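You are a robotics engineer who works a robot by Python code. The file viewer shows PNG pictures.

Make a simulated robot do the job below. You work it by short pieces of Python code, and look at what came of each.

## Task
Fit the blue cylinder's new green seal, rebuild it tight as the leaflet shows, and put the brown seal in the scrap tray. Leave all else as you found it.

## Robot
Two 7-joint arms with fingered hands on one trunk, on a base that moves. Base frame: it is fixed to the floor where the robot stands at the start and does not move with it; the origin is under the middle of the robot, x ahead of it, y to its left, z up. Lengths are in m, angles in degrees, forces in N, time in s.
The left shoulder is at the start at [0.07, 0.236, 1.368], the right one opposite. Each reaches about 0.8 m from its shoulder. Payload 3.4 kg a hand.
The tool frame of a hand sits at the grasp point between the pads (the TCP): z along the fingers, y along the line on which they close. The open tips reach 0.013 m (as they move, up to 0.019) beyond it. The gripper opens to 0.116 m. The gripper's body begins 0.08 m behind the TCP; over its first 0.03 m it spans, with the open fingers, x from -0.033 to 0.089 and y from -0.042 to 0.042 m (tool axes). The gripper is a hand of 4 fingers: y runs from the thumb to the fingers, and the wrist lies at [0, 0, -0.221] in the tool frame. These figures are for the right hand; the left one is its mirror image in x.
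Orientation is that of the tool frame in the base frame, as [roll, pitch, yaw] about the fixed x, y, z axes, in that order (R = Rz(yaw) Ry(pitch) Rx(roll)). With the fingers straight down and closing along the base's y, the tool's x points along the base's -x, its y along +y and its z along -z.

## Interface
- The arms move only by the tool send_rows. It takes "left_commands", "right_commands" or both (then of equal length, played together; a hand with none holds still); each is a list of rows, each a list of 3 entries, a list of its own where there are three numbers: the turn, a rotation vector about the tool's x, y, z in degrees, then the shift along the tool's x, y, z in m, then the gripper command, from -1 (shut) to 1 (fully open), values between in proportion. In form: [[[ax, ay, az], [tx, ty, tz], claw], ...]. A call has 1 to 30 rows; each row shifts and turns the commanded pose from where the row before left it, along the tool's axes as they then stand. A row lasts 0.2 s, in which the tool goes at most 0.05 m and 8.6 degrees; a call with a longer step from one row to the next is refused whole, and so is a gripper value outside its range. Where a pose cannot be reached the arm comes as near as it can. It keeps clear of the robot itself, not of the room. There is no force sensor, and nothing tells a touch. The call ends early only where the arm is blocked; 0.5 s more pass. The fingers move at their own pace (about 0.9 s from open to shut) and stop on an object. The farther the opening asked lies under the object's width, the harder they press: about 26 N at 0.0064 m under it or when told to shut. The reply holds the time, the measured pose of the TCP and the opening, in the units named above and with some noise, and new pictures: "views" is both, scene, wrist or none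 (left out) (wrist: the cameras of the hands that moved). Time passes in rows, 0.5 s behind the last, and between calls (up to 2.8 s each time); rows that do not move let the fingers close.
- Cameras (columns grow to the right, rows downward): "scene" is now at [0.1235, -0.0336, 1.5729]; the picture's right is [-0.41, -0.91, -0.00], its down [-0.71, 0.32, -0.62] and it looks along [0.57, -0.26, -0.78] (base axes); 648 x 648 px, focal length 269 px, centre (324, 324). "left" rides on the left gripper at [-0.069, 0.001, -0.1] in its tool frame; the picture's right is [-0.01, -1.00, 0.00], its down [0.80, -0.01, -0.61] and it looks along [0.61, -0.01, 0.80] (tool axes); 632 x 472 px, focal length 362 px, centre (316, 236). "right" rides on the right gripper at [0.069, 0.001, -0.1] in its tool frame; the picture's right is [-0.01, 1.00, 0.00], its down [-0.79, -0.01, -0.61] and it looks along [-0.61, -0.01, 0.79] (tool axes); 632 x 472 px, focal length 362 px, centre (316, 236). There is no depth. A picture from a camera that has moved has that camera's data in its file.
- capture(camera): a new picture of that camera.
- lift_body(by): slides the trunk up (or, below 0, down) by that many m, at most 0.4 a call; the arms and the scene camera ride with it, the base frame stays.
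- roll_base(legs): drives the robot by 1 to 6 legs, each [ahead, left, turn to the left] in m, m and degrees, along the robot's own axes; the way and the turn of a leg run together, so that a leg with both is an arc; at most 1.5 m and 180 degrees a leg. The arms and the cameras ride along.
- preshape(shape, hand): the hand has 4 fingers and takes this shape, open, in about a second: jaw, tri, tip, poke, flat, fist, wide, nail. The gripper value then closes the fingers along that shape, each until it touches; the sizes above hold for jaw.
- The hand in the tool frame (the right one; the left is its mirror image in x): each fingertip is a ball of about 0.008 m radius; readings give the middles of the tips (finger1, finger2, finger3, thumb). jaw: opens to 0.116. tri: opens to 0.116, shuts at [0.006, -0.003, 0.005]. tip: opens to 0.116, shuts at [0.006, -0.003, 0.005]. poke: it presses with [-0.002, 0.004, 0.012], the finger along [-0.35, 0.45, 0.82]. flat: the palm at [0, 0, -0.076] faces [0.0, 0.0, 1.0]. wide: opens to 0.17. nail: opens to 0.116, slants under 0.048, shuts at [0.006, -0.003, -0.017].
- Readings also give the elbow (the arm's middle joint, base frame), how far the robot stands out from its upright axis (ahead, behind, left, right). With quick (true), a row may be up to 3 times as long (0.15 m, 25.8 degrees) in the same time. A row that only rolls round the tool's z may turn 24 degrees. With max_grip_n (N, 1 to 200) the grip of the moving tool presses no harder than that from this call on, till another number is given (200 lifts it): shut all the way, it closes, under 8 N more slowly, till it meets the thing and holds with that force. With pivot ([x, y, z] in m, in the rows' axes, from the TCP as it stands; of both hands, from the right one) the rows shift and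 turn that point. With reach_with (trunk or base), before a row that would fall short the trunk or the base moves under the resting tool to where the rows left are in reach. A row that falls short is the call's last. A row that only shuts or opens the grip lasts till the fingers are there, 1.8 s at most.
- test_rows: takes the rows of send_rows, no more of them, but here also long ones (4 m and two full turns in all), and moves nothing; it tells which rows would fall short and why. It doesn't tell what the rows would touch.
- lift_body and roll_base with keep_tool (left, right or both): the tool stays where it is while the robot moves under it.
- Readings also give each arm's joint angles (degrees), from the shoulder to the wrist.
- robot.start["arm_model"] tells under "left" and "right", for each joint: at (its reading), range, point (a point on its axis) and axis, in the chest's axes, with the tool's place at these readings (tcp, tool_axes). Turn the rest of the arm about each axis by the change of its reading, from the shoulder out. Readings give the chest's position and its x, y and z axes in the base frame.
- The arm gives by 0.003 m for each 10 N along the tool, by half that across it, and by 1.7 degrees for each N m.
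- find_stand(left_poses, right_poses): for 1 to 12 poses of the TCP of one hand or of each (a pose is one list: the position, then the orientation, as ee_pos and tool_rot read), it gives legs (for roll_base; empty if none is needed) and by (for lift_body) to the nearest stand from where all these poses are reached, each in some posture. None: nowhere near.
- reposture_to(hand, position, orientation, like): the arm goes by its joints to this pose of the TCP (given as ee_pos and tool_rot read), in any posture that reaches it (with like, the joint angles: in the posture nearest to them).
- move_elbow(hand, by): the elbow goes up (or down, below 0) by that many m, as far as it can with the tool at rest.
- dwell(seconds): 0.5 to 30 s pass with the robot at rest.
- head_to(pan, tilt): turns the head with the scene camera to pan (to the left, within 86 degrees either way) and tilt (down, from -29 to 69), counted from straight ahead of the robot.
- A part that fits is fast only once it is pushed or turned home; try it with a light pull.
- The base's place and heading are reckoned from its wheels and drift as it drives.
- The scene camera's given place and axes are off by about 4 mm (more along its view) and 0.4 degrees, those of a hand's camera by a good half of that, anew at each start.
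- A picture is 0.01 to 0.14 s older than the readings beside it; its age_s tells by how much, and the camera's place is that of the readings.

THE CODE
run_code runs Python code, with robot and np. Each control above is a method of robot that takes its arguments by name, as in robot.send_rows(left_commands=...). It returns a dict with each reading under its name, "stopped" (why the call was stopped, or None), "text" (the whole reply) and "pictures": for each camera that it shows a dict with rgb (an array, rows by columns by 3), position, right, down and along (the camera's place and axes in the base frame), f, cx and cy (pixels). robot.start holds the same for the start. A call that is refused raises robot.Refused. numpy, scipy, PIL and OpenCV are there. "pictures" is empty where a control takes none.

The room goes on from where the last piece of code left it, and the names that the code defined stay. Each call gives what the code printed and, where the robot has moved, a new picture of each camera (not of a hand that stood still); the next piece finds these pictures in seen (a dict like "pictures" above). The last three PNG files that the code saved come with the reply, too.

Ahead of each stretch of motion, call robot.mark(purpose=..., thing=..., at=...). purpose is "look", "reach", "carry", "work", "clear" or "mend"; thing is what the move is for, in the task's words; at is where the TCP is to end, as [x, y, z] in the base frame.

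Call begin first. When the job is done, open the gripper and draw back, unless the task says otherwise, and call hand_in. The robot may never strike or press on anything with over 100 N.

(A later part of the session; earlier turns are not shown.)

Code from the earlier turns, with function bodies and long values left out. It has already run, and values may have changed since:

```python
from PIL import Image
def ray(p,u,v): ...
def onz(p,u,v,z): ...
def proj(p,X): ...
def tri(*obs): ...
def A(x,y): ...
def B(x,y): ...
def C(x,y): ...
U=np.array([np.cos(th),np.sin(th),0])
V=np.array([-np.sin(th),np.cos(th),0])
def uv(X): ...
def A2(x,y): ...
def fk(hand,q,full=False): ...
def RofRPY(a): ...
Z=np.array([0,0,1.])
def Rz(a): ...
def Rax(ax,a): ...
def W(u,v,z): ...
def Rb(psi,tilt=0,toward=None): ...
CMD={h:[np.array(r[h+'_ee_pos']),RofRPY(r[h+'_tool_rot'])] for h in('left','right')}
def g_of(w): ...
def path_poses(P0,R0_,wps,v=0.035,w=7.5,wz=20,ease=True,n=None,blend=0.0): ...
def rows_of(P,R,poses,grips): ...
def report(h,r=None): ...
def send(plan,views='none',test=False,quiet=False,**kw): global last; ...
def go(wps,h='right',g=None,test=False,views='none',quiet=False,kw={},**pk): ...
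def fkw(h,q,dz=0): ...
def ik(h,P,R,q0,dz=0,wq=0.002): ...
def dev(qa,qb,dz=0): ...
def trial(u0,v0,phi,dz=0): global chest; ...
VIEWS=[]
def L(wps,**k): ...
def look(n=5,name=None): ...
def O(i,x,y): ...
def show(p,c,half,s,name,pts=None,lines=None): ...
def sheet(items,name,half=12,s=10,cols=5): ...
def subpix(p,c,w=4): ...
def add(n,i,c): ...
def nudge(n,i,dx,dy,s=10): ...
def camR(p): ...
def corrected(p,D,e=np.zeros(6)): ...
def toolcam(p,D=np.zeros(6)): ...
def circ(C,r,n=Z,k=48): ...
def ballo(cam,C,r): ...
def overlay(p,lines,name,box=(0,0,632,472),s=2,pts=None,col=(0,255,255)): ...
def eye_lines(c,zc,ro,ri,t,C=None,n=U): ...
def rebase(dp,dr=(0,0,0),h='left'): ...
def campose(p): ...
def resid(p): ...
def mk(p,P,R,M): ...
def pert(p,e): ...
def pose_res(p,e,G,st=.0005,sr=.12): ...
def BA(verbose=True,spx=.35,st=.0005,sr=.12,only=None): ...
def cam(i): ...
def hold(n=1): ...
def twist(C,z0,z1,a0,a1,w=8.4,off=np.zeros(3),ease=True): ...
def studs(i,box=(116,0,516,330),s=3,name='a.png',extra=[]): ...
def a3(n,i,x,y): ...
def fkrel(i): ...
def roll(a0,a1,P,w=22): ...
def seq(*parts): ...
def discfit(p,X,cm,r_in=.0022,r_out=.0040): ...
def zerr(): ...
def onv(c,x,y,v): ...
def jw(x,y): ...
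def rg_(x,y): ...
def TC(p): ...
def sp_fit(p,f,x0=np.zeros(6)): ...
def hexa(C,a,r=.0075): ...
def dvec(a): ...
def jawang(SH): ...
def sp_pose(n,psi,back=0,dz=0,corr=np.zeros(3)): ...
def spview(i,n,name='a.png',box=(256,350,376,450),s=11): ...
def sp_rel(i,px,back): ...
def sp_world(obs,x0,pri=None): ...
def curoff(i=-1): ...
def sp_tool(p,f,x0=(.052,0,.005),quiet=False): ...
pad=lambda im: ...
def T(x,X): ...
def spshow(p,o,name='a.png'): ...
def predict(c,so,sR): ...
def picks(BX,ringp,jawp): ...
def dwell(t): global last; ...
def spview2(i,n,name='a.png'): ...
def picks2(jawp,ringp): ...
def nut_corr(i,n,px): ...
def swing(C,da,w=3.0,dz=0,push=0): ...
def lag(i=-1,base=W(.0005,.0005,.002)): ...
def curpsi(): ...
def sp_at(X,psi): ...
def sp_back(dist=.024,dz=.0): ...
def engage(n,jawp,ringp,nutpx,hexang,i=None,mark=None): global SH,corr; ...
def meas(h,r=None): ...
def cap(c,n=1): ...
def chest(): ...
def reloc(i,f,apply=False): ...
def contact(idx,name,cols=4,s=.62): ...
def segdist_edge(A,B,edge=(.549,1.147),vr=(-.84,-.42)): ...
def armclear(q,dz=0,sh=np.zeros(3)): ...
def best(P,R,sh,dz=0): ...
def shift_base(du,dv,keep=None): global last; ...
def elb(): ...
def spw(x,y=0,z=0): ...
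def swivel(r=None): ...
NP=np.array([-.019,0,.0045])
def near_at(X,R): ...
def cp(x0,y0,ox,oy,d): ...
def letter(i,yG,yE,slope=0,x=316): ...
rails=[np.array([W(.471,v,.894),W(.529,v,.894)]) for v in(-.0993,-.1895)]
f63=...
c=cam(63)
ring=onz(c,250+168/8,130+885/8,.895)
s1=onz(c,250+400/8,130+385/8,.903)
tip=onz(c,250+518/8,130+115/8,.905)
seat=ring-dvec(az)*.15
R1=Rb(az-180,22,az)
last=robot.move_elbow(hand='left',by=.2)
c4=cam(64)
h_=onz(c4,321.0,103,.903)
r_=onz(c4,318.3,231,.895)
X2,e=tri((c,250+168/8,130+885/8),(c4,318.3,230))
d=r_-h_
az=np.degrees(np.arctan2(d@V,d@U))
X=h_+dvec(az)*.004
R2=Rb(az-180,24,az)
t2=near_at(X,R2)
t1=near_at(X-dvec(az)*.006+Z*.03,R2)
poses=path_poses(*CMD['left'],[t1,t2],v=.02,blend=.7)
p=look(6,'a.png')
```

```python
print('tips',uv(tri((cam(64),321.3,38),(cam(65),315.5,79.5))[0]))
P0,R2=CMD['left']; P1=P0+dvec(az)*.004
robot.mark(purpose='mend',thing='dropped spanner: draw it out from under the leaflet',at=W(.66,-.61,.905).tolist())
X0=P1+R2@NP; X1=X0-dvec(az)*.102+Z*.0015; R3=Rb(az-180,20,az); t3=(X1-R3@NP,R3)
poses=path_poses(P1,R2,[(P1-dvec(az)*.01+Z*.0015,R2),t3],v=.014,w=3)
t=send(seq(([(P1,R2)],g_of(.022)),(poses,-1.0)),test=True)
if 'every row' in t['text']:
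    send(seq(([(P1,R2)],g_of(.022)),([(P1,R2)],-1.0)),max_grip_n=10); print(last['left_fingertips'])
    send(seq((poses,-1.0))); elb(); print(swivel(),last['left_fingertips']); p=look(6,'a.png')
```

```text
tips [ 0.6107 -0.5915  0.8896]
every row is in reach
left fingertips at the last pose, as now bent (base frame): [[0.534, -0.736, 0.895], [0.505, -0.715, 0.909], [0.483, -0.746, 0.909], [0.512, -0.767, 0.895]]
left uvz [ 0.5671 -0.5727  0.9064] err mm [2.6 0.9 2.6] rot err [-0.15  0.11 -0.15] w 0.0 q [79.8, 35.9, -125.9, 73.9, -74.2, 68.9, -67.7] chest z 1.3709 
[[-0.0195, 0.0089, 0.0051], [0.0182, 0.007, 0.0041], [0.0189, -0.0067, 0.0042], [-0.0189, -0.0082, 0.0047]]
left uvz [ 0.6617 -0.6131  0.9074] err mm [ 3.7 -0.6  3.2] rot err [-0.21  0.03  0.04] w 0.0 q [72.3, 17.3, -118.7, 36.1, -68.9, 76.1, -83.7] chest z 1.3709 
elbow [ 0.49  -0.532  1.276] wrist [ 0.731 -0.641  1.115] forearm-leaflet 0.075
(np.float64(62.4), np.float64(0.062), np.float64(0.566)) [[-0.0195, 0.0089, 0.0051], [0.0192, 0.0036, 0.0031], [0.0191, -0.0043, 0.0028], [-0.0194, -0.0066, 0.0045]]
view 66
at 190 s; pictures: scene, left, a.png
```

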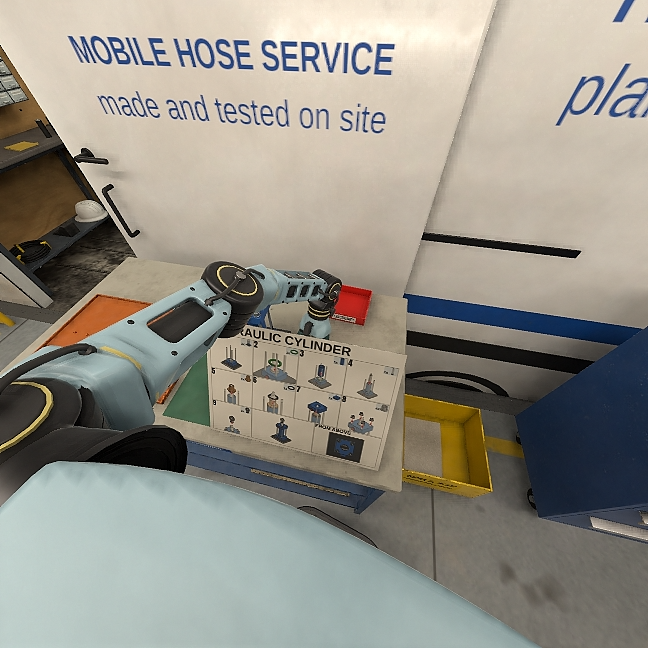

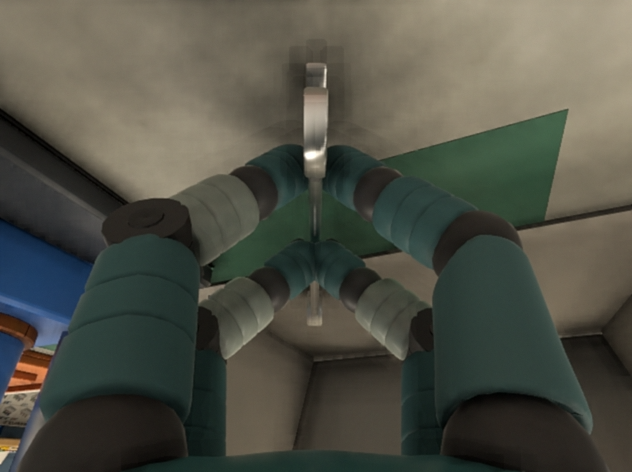

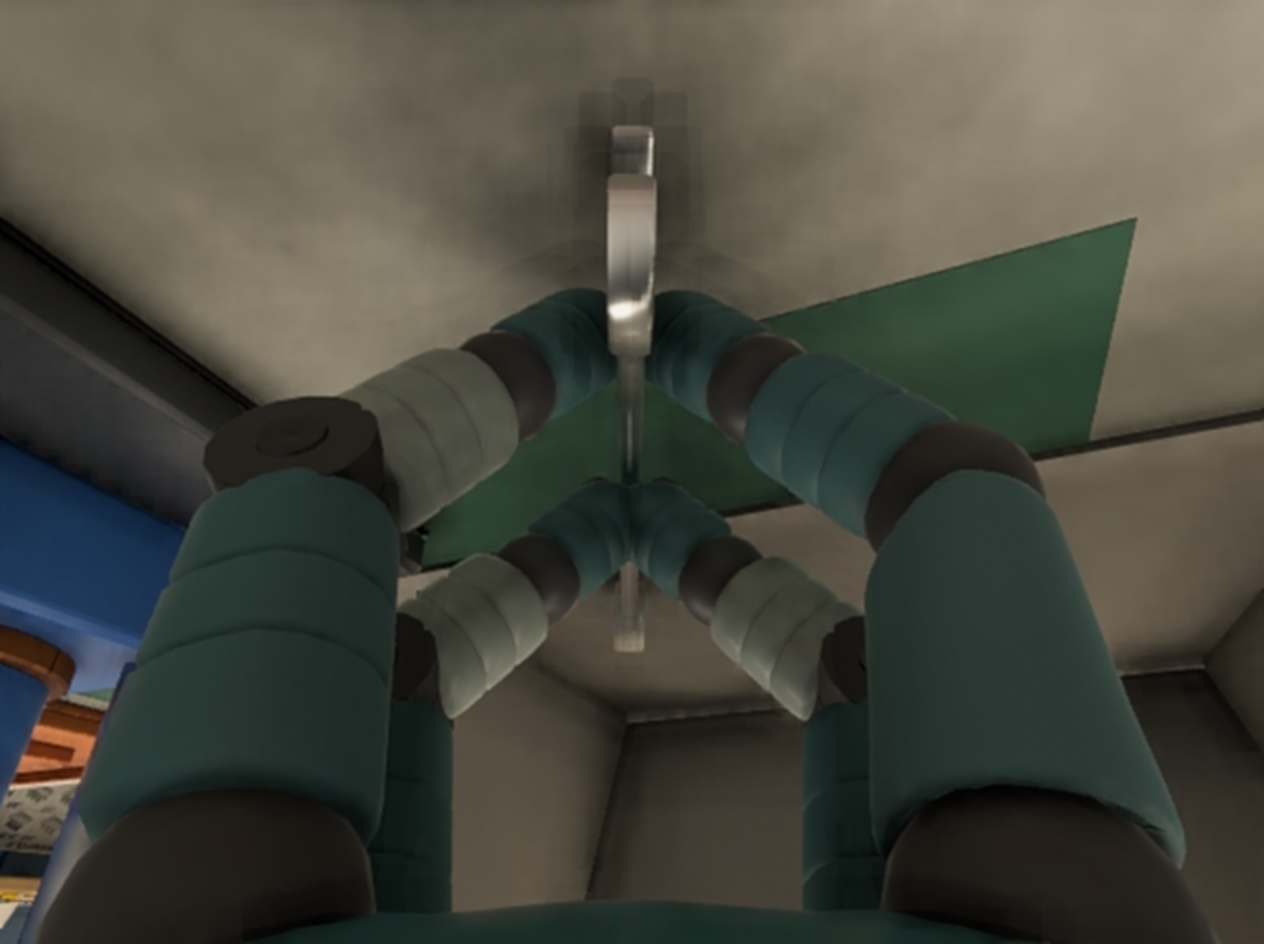

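```python
VIEWS[66]['load']=8; c=cam(66)
tipw=onz(c,316.3,64,.8925); rg=onz(c,314.3,318,.896); print(uv(tipw),uv(rg),np.linalg.norm((tipw-rg)[:2]))
d=rg-tipw; az=np.degrees(np.arctan2(d@V,d@U)); print(az)
seat=tipw+dvec(az)*.011; bias=W(.003,0,.0028)
R4=Rb(az-180,0); Pg=seat+dvec(az)*.058; Pg[2]=.8903+.0048; Pg-=bias; print(uv(Pg))
P0,R0c=CMD['left']
poses=[(P0-Z*.003,R0c)]; 
X0=P0-Z*.003+R0c@NP; X1=Pg+R4@NP
sl=[]
for s in(.12,.35,.6,.85,1):
    R=Rb(az-180,20*(1-s),az); sl.append((X0+(X1-X0)*s-R@NP,R))
robot.mark(purpose='mend',thing='dropped spanner: pinch its flat faces at the middle',at=Pg.tolist())
send(seq((poses,-1.0),(poses,g_of(.010)),(sl,g_of(.010)))); elb(); print(swivel(),last['left_fingertips']); p=look(6,'a.png'); print(uv(campose(p)[0]))
```

```text
[ 0.7057 -0.6316  0.8925] [ 0.5497 -0.5669  0.896 ] 0.16885403359652945
157.47181258090706
[ 0.639  -0.6052  0.8923]
left uvz [ 0.6403 -0.6051  0.8958] err mm [1.4 0.1 3.5] rot err [-0.28 -0.05 -0.33] w 0.0102 q [80.6, 39.1, -124.4, 79.1, -90.2, 48.8, -58.2] chest z 1.3705 
elbow [ 0.482 -0.434  1.316] wrist [ 0.64  -0.604  1.117] forearm-leaflet 0.052
(np.float64(62.5), np.float64(0.161), np.float64(0.482)) [[-0.0175, 0.0127, 0.0038], [0.0192, 0.0127, 0.0045], [0.0195, -0.013, 0.004], [-0.0188, -0.0134, 0.0053]]
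view 67
[ 0.6396 -0.6055  0.8943]
at 193 s; pictures: scene, left, a.png
```

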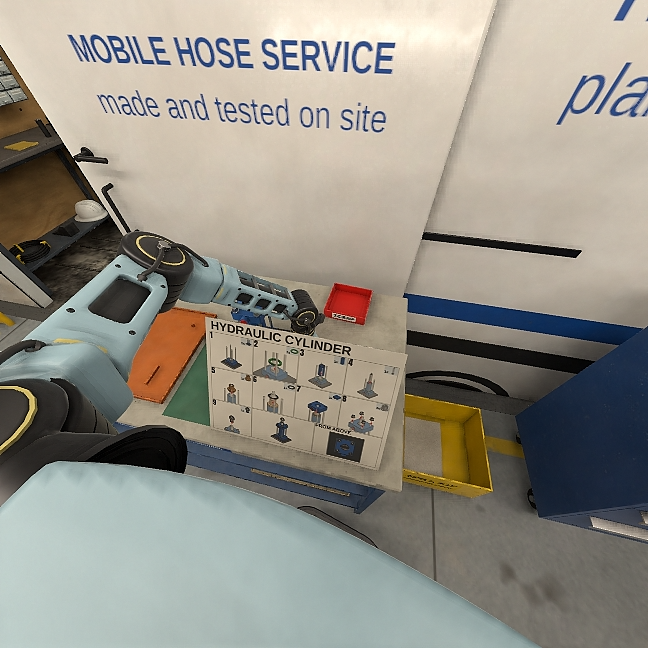

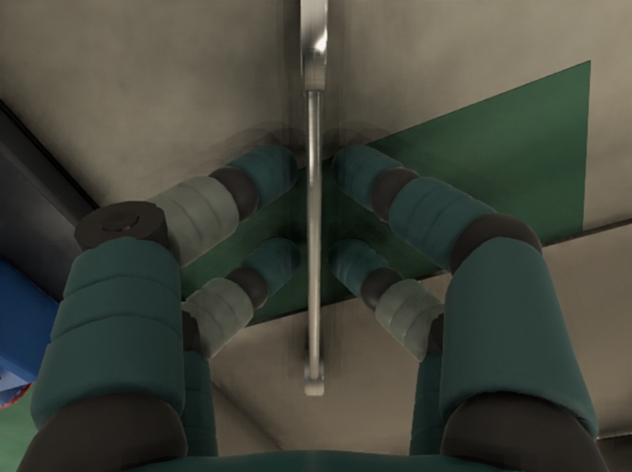

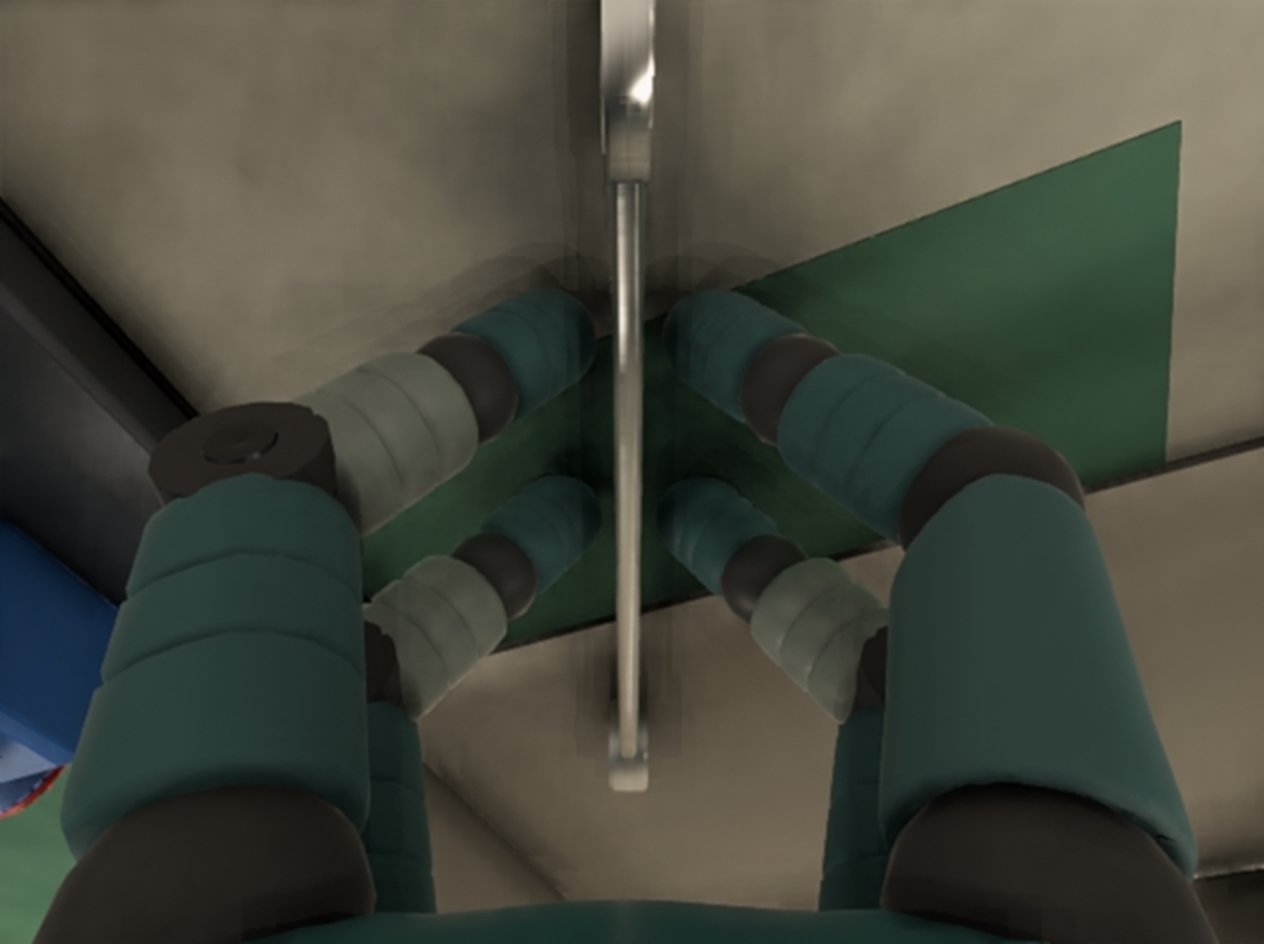

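```python
send(seq((hold(1),-1.0)),max_grip_n=10,quiet=True); print(last['left_fingertips'])
P0,R4=CMD['left']
send(seq(([(P0+Z*z-dvec(az)*z*.8,R4) for z in(.003,.010,.018,.024)],-1.0))); pa=look(4); ta=last['time_s']
dwell(2.0); pb=look(4); print(ta,last['time_s'],last['left_fingertips'])
ims=[np.vstack([overlay(q,[],None,(285,350,345,410),8),overlay(q,[],None,(285,60,345,120),8)]) for q in(VIEWS[67],pa,pb)]
Image.fromarray(np.hstack(ims)).save('a.png')
```

```text
[[-0.0189, 0.0092, 0.004], [0.019, 0.0074, 0.0042], [0.0198, -0.0074, 0.004], [-0.0189, -0.0061, 0.004]]
left uvz [ 0.6586 -0.6118  0.9199] err mm [1.9 0.8 3.6] rot err [-0.02  0.14 -0.43] w 0.0001 q [82.8, 38.6, -122.4, 77.6, -87.5, 52.5, -60.6] chest z 1.3706 
view 68
view 69
195.0 197.0 [[-0.0189, 0.0092, 0.004], [0.019, 0.0074, 0.0042], [0.0198, -0.0074, 0.004], [-0.0189, -0.0061, 0.004]]
at 197 s; pictures: scene, left, a.png
```

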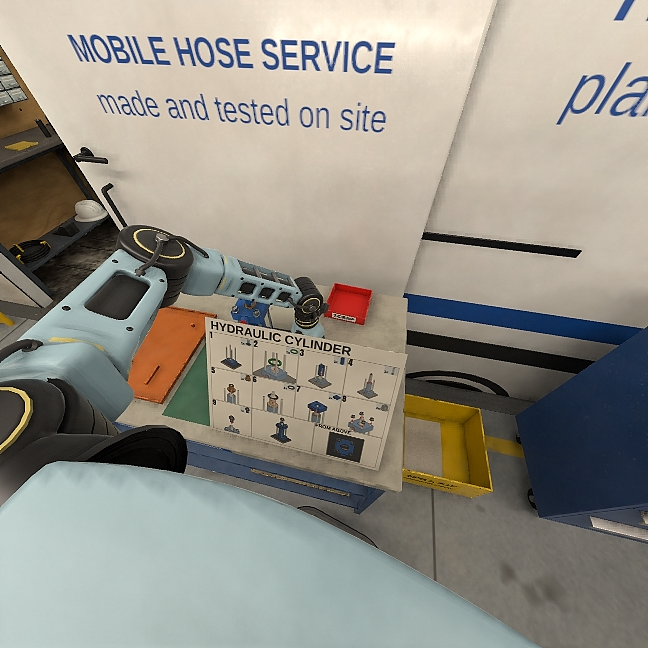

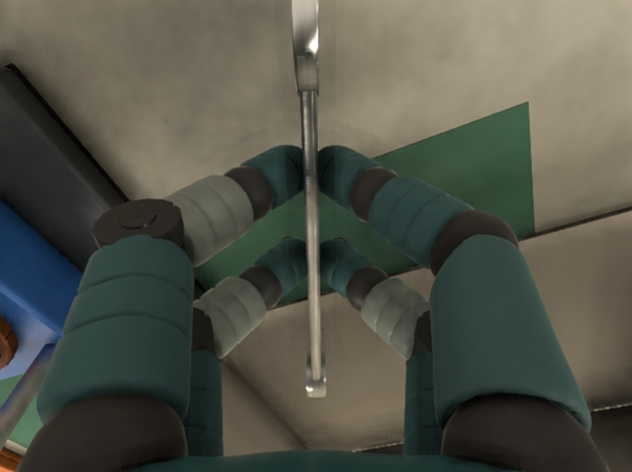

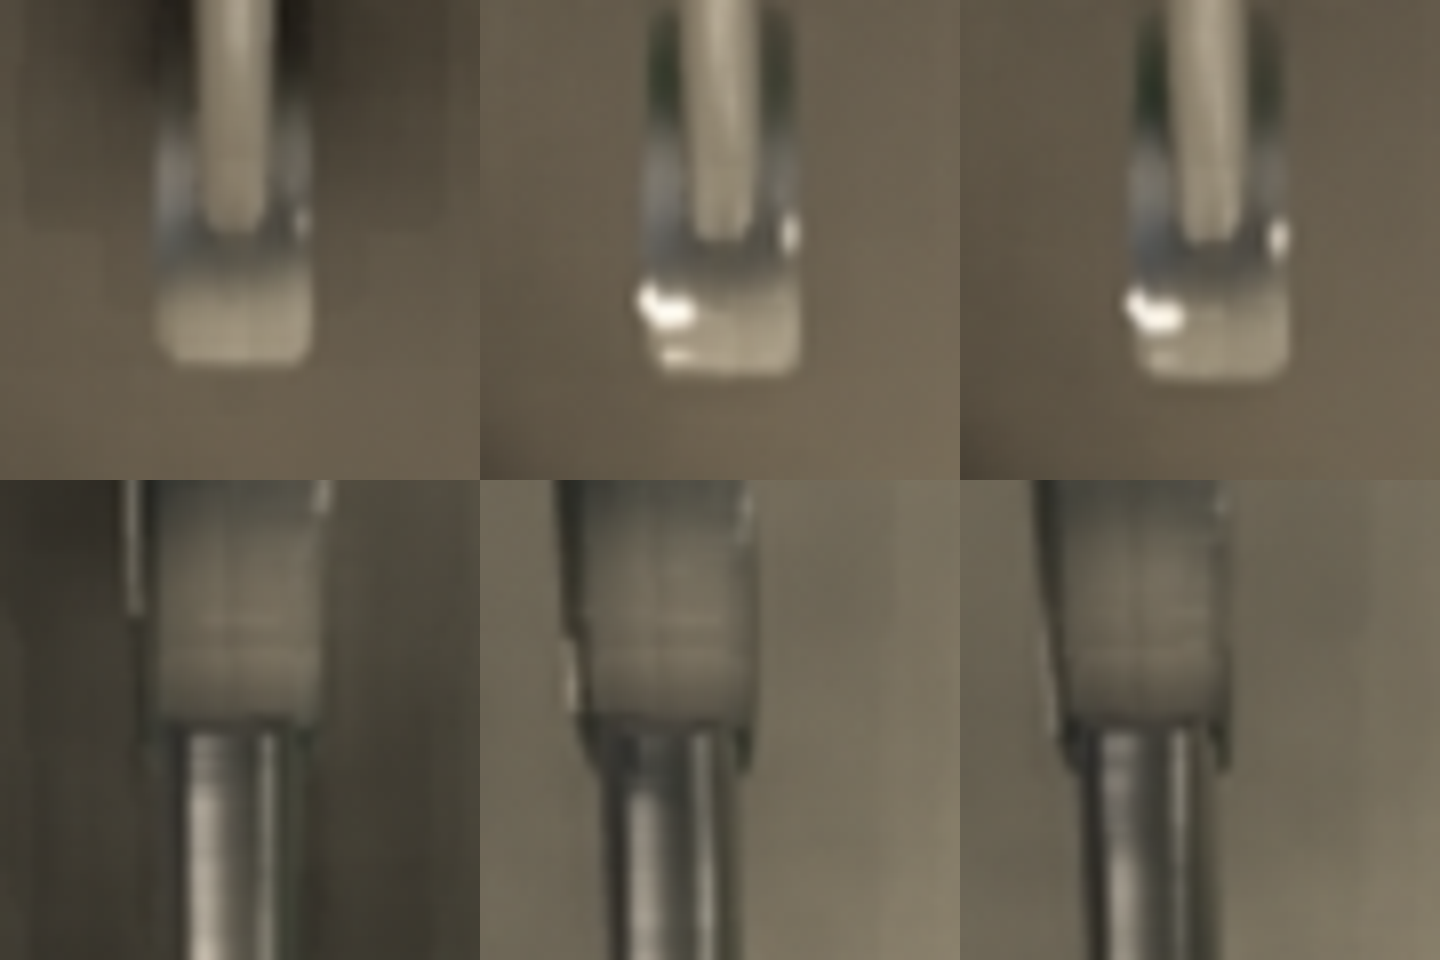

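```python
robot.mark(purpose='mend',thing='spanner: lay it on the tray rails for a grip at its ring',at=W(.5,-.135,.905).tolist())
wps=[(W(.685,-.625,.99),Rb(-10)),(W(.69,-.62,1.13),Rb(25)),(W(.68,-.585,1.20),Rb(50))]
poses=path_poses(*CMD['left'],wps,v=.022,w=5.5,blend=2)
print(len(poses))
send(seq((poses,-1.0))); elb(); pc=look(4); print(last['left_fingertips'])
ims=[np.vstack([overlay(q,[],None,(285,350,345,410),8),overlay(q,[],None,(285,60,345,120),8)]) for q in(pb,pc)]
Image.fromarray(np.hstack(ims)).save('a.png')
```

```text
17
left uvz [ 0.682  -0.5827  1.2042] err mm [2.  2.3 4.2] rot err [-0.2   0.1  -0.15] w 0.0003 q [116.0, 51.4, -115.9, 89.6, -74.0, 84.9, 6.2] chest z 1.3727 
elbow [ 0.445 -0.381  1.442] wrist [ 0.682 -0.582  1.425] forearm-leaflet 0.287
view 70
[[-0.0189, 0.0092, 0.004], [0.019, 0.0074, 0.0042], [0.0198, -0.0074, 0.004], [-0.0189, -0.0061, 0.004]]
at 201 s; pictures: scene, left, a.png
```

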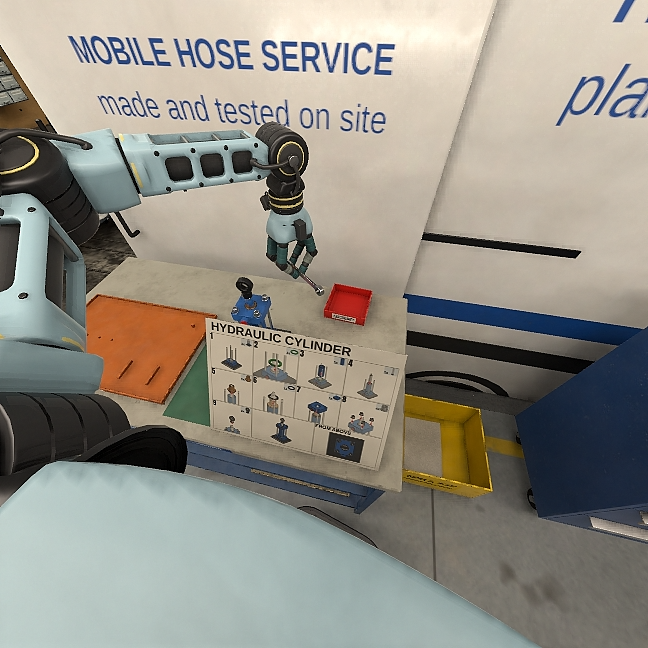

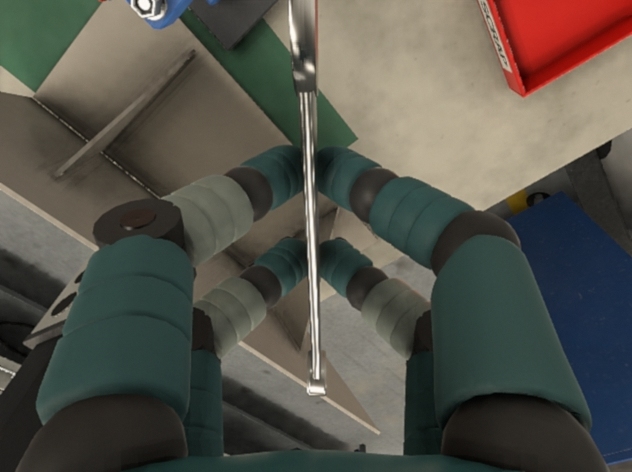

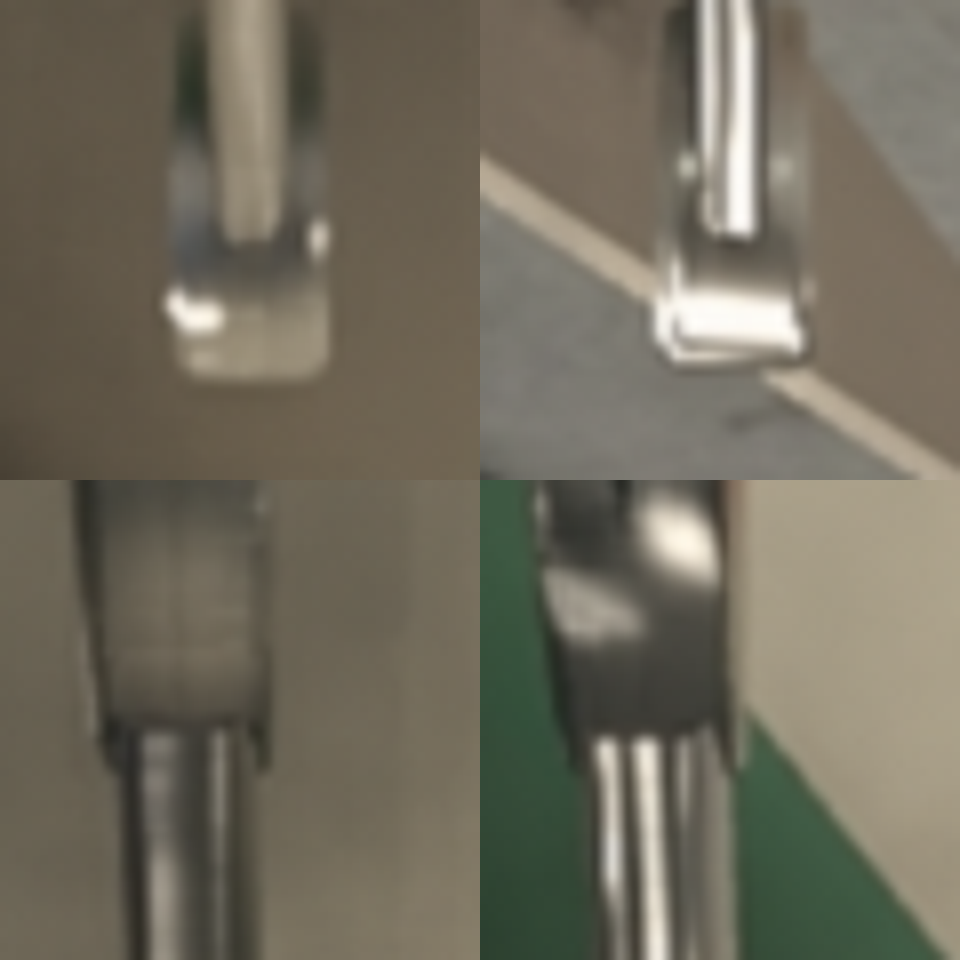

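```python
R5=Rb(270,4,270); P5=W(.498,-.136,.915)
wps=[(W(.65,-.45,1.205),Rb(88)),(W(.60,-.32,1.19),Rb(130)),(W(.53,-.19,1.06),Rb(200)),(W(.50,-.14,.95),Rb(258,3,258)),(P5,R5)]
poses=path_poses(*CMD['left'],wps,v=.026,w=7.5,blend=2); print(len(poses))
t=send(seq((poses[1::2]+poses[-1:],-1.0)),test=True)
if 'every row' in t['text']:
    send(seq((poses,-1.0))); elb(); pc=look(4); print(last['left_fingertips']); pc['load']=6
    c=cam(len(VIEWS)-1); overlay(c,[proj(c,r) for r in rails],'a.png')
```

```text
32
every row is in reach
left fingertips at the last pose, as now bent (base frame): [[0.463, -0.263, 0.913], [0.47, -0.225, 0.91], [0.455, -0.222, 0.91], [0.448, -0.259, 0.913]]
left uvz [ 0.5014 -0.1336  0.9167] err mm [3.4 2.4 1.7] rot err [-0.14 -0.17 -0.24] w 0.0013 q [78.8, 81.7, -143.7, 50.0, -33.0, 47.3, 135.1] chest z 1.3716 
elbow [ 0.338 -0.284  1.337] wrist [ 0.501 -0.118  1.137] forearm-leaflet 0.27
view 71
[[-0.0189, 0.0092, 0.004], [0.019, 0.0074, 0.0042], [0.0198, -0.0074, 0.004], [-0.0189, -0.0061, 0.004]]
at 209 s; pictures: scene, left, a.png
```

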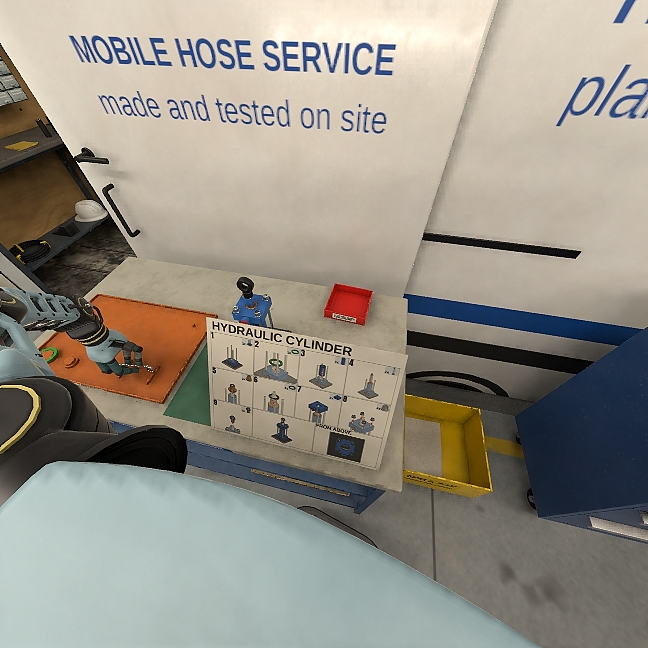

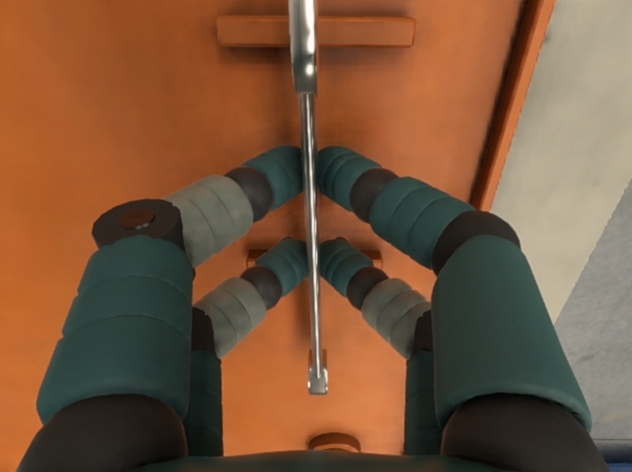

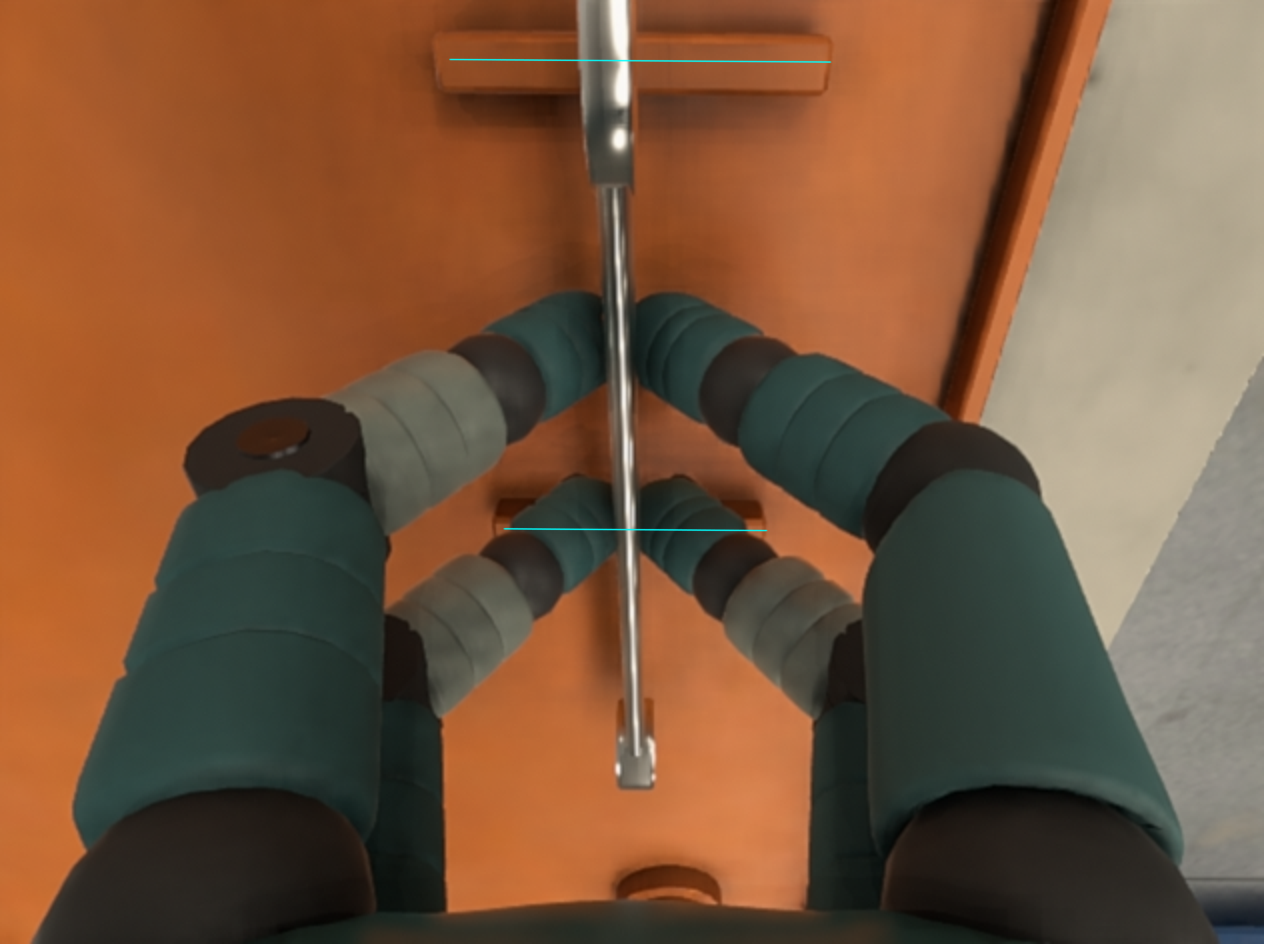

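```python
P0,R5=CMD['left']; P1=P0+W(-.008,-.001,-.0135)
send(seq((path_poses(P0,R5,[(P1+Z*.004,R5),(P1,R5)],n=3,ease=False),-1.0),([(P1,R5)],g_of(.04)),
  ([(P1+W(.010,0,.003),R5),(P1+W(.018,0,.0055),R5),(P1+W(.0225,0,.0065),R5),(P1+W(.026,0,.009),R5),(P1+W(.02,0,.028),R5)],g_of(.04))))
p=look(4,'a.png')
```

```text
left uvz [ 0.5128 -0.1351  0.9312] err mm [2.8 1.9 1.7] rot err [-0.22 -0.05 -0.15] w 0.041 q [68.1, 84.8, -123.2, 51.1, -45.3, 51.2, 140.8] chest z 1.3718 
view 72
at 212 s; pictures: scene, left, a.png
```

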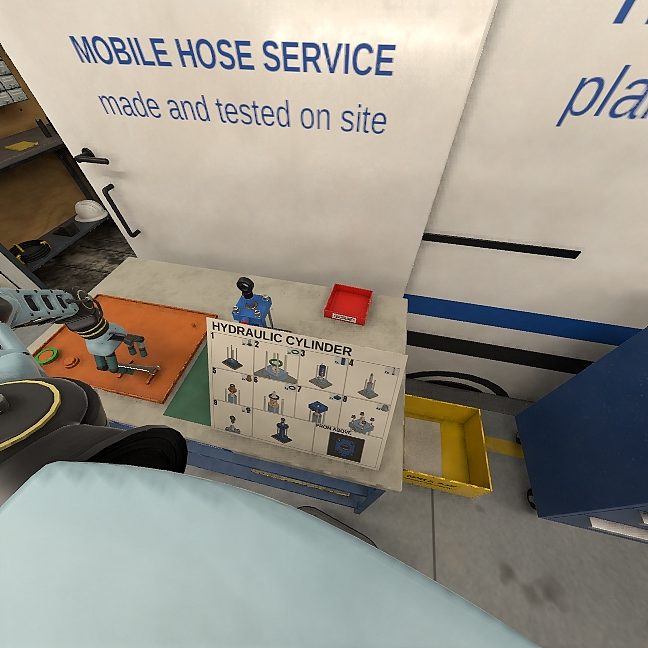

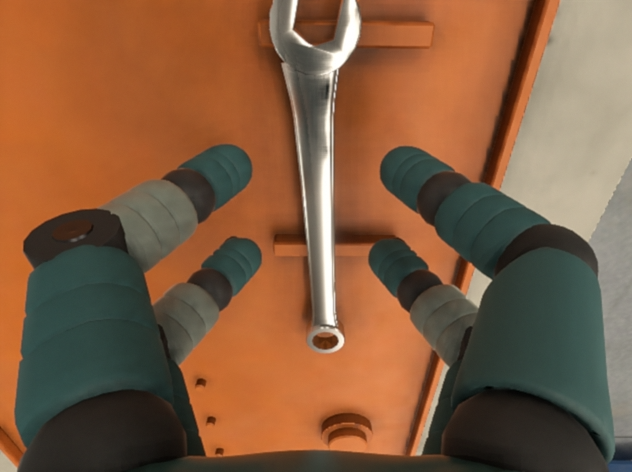

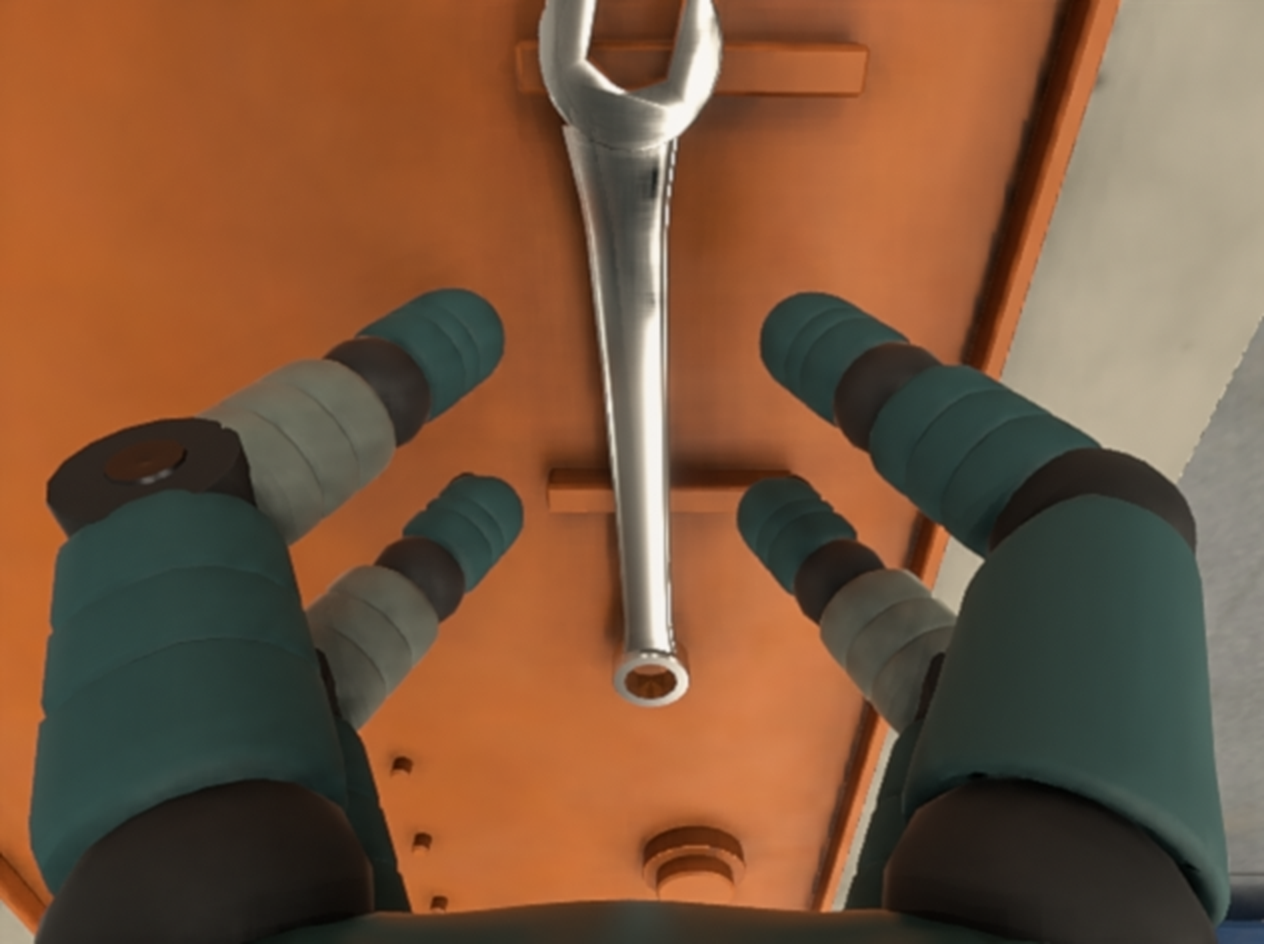

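```python
VIEWS[72]['load']=6; c=cam(72)
rc=onz(c,325.7,339.7,.901); nk=onz(c,312,80,.8982); s2=onz(c,320.3,245,.8982); print(uv(rc),uv(nk),uv(s2))
d=rc-nk; az=np.degrees(np.arctan2(d@V,d@U)); print(az)
print('rails',[uv(onz(c,*q,.894)).round(4) for q in[(258.5,21),(433,22),(258.5,46),(431,47),(274,243),(274,256)]])
print('pegs',[uv(onz(c,*q,.895)).round(4) for q in[(200.5,384),(210.5,422),(219,453)]])
```

```text
[ 0.5056 -0.0425  0.901 ] [ 0.5132 -0.1746  0.8982] [ 0.5094 -0.1036  0.8982]
93.29139479780086
rails [array([ 0.5313, -0.1922,  0.894 ]), array([ 0.4725, -0.1923,  0.894 ]), array([ 0.5319, -0.1847,  0.894 ]), array([ 0.4718, -0.1848,  0.894 ]), array([ 0.5313, -0.1016,  0.894 ]), array([ 0.5317, -0.094 ,  0.894 ])]
pegs [array([0.584 , 0.0066, 0.895 ]), array([0.5843, 0.0502, 0.895 ]), array([0.5844, 0.093 , 0.895 ])]
at 212 s; pictures: none, as the robot has not moved
```

```python
seat=rc-dvec(az)*.15; bias=W(.0025,.002,.0017)
R6=Rb(az+180,12,az+90); X=seat+dvec(az)*.060; X[2]=.8982; Pg=X-R6@np.array([0,0,.0045])-bias
robot.mark(purpose='mend',thing='spanner: turn it lettering up',at=Pg.tolist())
poses=path_poses(*CMD['left'],[(Pg+Z*.012,R6),(Pg,R6)],n=5)
send(seq((poses,g_of(.021))),quiet=True); report('left')
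send(seq((hold(1),-1.0)),max_grip_n=8,quiet=True); print(last['left_fingertips']); pa=look(2)
send(seq(([(Pg+Z*z,R6) for z in(.002,.005,.009,.013,.016,.016)],-1.0))); print(last['left_fingertips']); pb=look(4)
Image.fromarray(np.hstack([pa['rgb'],pb['rgb']])).save('a.png')
```

```text
left uvz [ 0.512  -0.1349  0.9017] err mm [ 2.7 -0.6  0.8] rot err [-0.08  0.11 -0.05] w 0.023 q [54.8, 65.5, -123.7, 25.3, -37.8, 62.7, 142.9] chest z 1.3724 
[[-0.0192, 0.0138, 0.0045], [0.019, 0.0122, 0.0048], [0.0193, -0.0124, 0.0043], [-0.019, -0.0124, 0.0034]]
view 73
left uvz [ 0.5127 -0.134   0.9164] err mm [ 3.5  0.3 -0.5] rot err [ 0.02  0.1  -0.05] w 0.0066 q [61.1, 69.7, -125.5, 32.2, -42.9, 62.1, 145.8] chest z 1.3722 
[[-0.0197, 0.0072, 0.0029], [0.0182, 0.004, 0.0023], [0.0187, -0.0043, 0.0017], [-0.0193, -0.0073, 0.0014]]
view 74
at 217 s; pictures: scene, left, a.png
```

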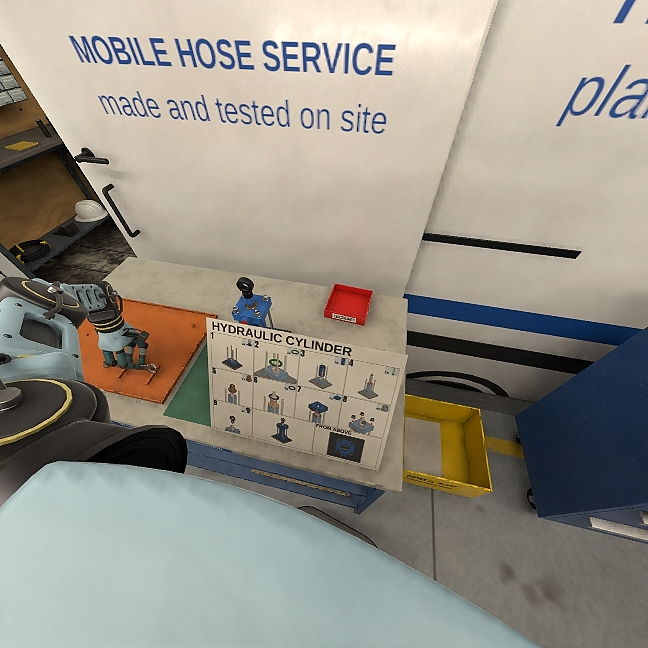

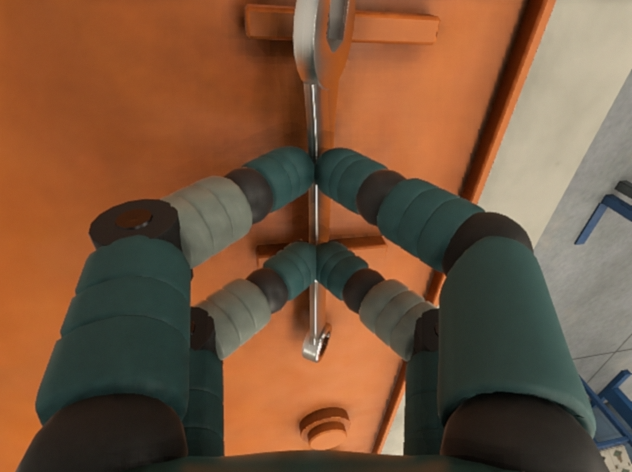

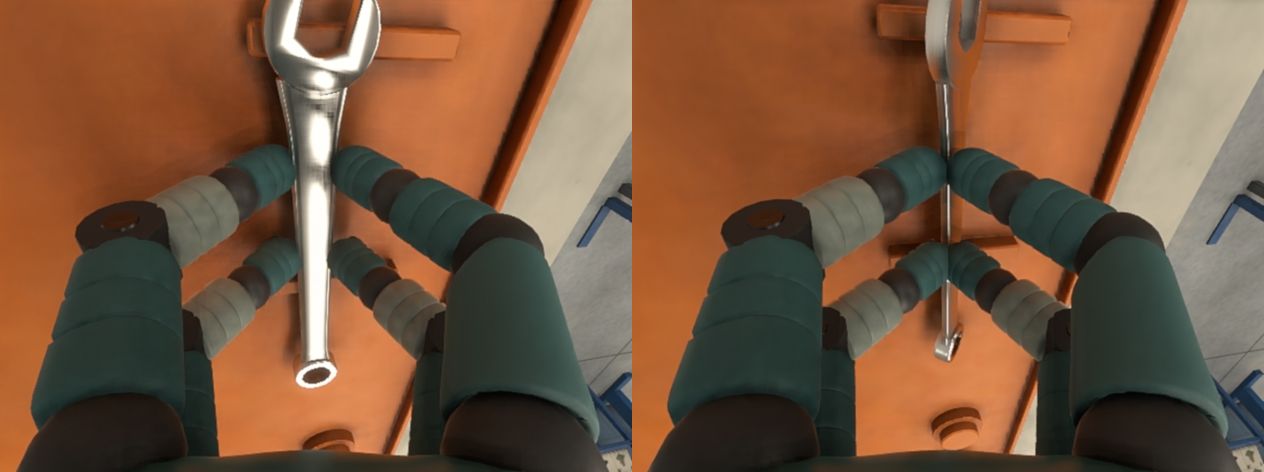

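```python
for i in(73,74): VIEWS[i]['load']=6
c3,c4=cam(73),cam(74)
def onplane(c,px,P,n): o,d=ray(c,*px); return o+d*((P-o)@n)/(d@n)
n_=dvec(az)
r3=onz(c3,315.5,373,.901); print('ring top 73',uv(r3))
print('ring centre 74',uv(onplane(c4,(316,345),r3,n_)))
j3=onz(c3,277.5,79,.8975); print('junction +u corner 73',uv(j3),'74',uv(onplane(c4,(306,83),j3,n_)))
print('balls',[uv(c4['P']+c4['R']@np.array(t)).round(4) for t in VIEWS[74]['tips']])
overlay(VIEWS[74],[],'a.png',(230,0,400,380),3)
```

```text
ring top 73 [ 0.5064 -0.0453  0.901 ]
ring centre 74 [ 0.5032 -0.0455  0.9011]
junction +u corner 73 [ 0.5246 -0.1802  0.8975] 74 [ 0.5192 -0.1805  0.9238]
balls [array([ 0.5202, -0.1531,  0.9122]), array([ 0.5151, -0.1154,  0.9134]), array([ 0.5071, -0.1154,  0.9157]), array([ 0.5063, -0.1535,  0.9167])]
at 217 s; pictures: a.png
```

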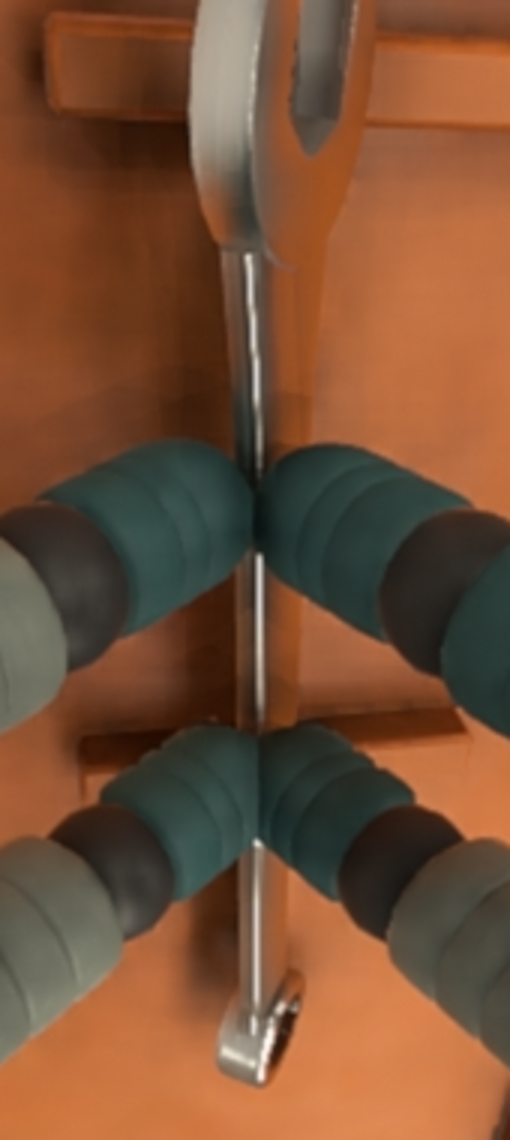

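```python
P0,R6=CMD['left']; dd=dvec(az+90)
ps=[]
for s,tl in[(.003,10),(.008,6),(.014,2),(.019,-2),(.022,-4)]:
    R=Rb(az+180,tl,az+90); ps.append((P0+dd*s-Z*.001,R))
send(seq((ps,-1.0),([ps[-1]],g_of(.04)),([(ps[-1][0]+Z*.016,Rb(az+180))],g_of(.04))))
p=look(4,'a.png')
```

```text
left uvz [ 0.492  -0.1341  0.932 ] err mm [4.8 1.5 0.1] rot err [-0.39  0.06 -0.05] w 0.04 q [70.1, 91.9, -121.4, 62.4, -58.8, 46.6, 153.2] chest z 1.3718 
view 75
at 220 s; pictures: scene, left, a.png
```

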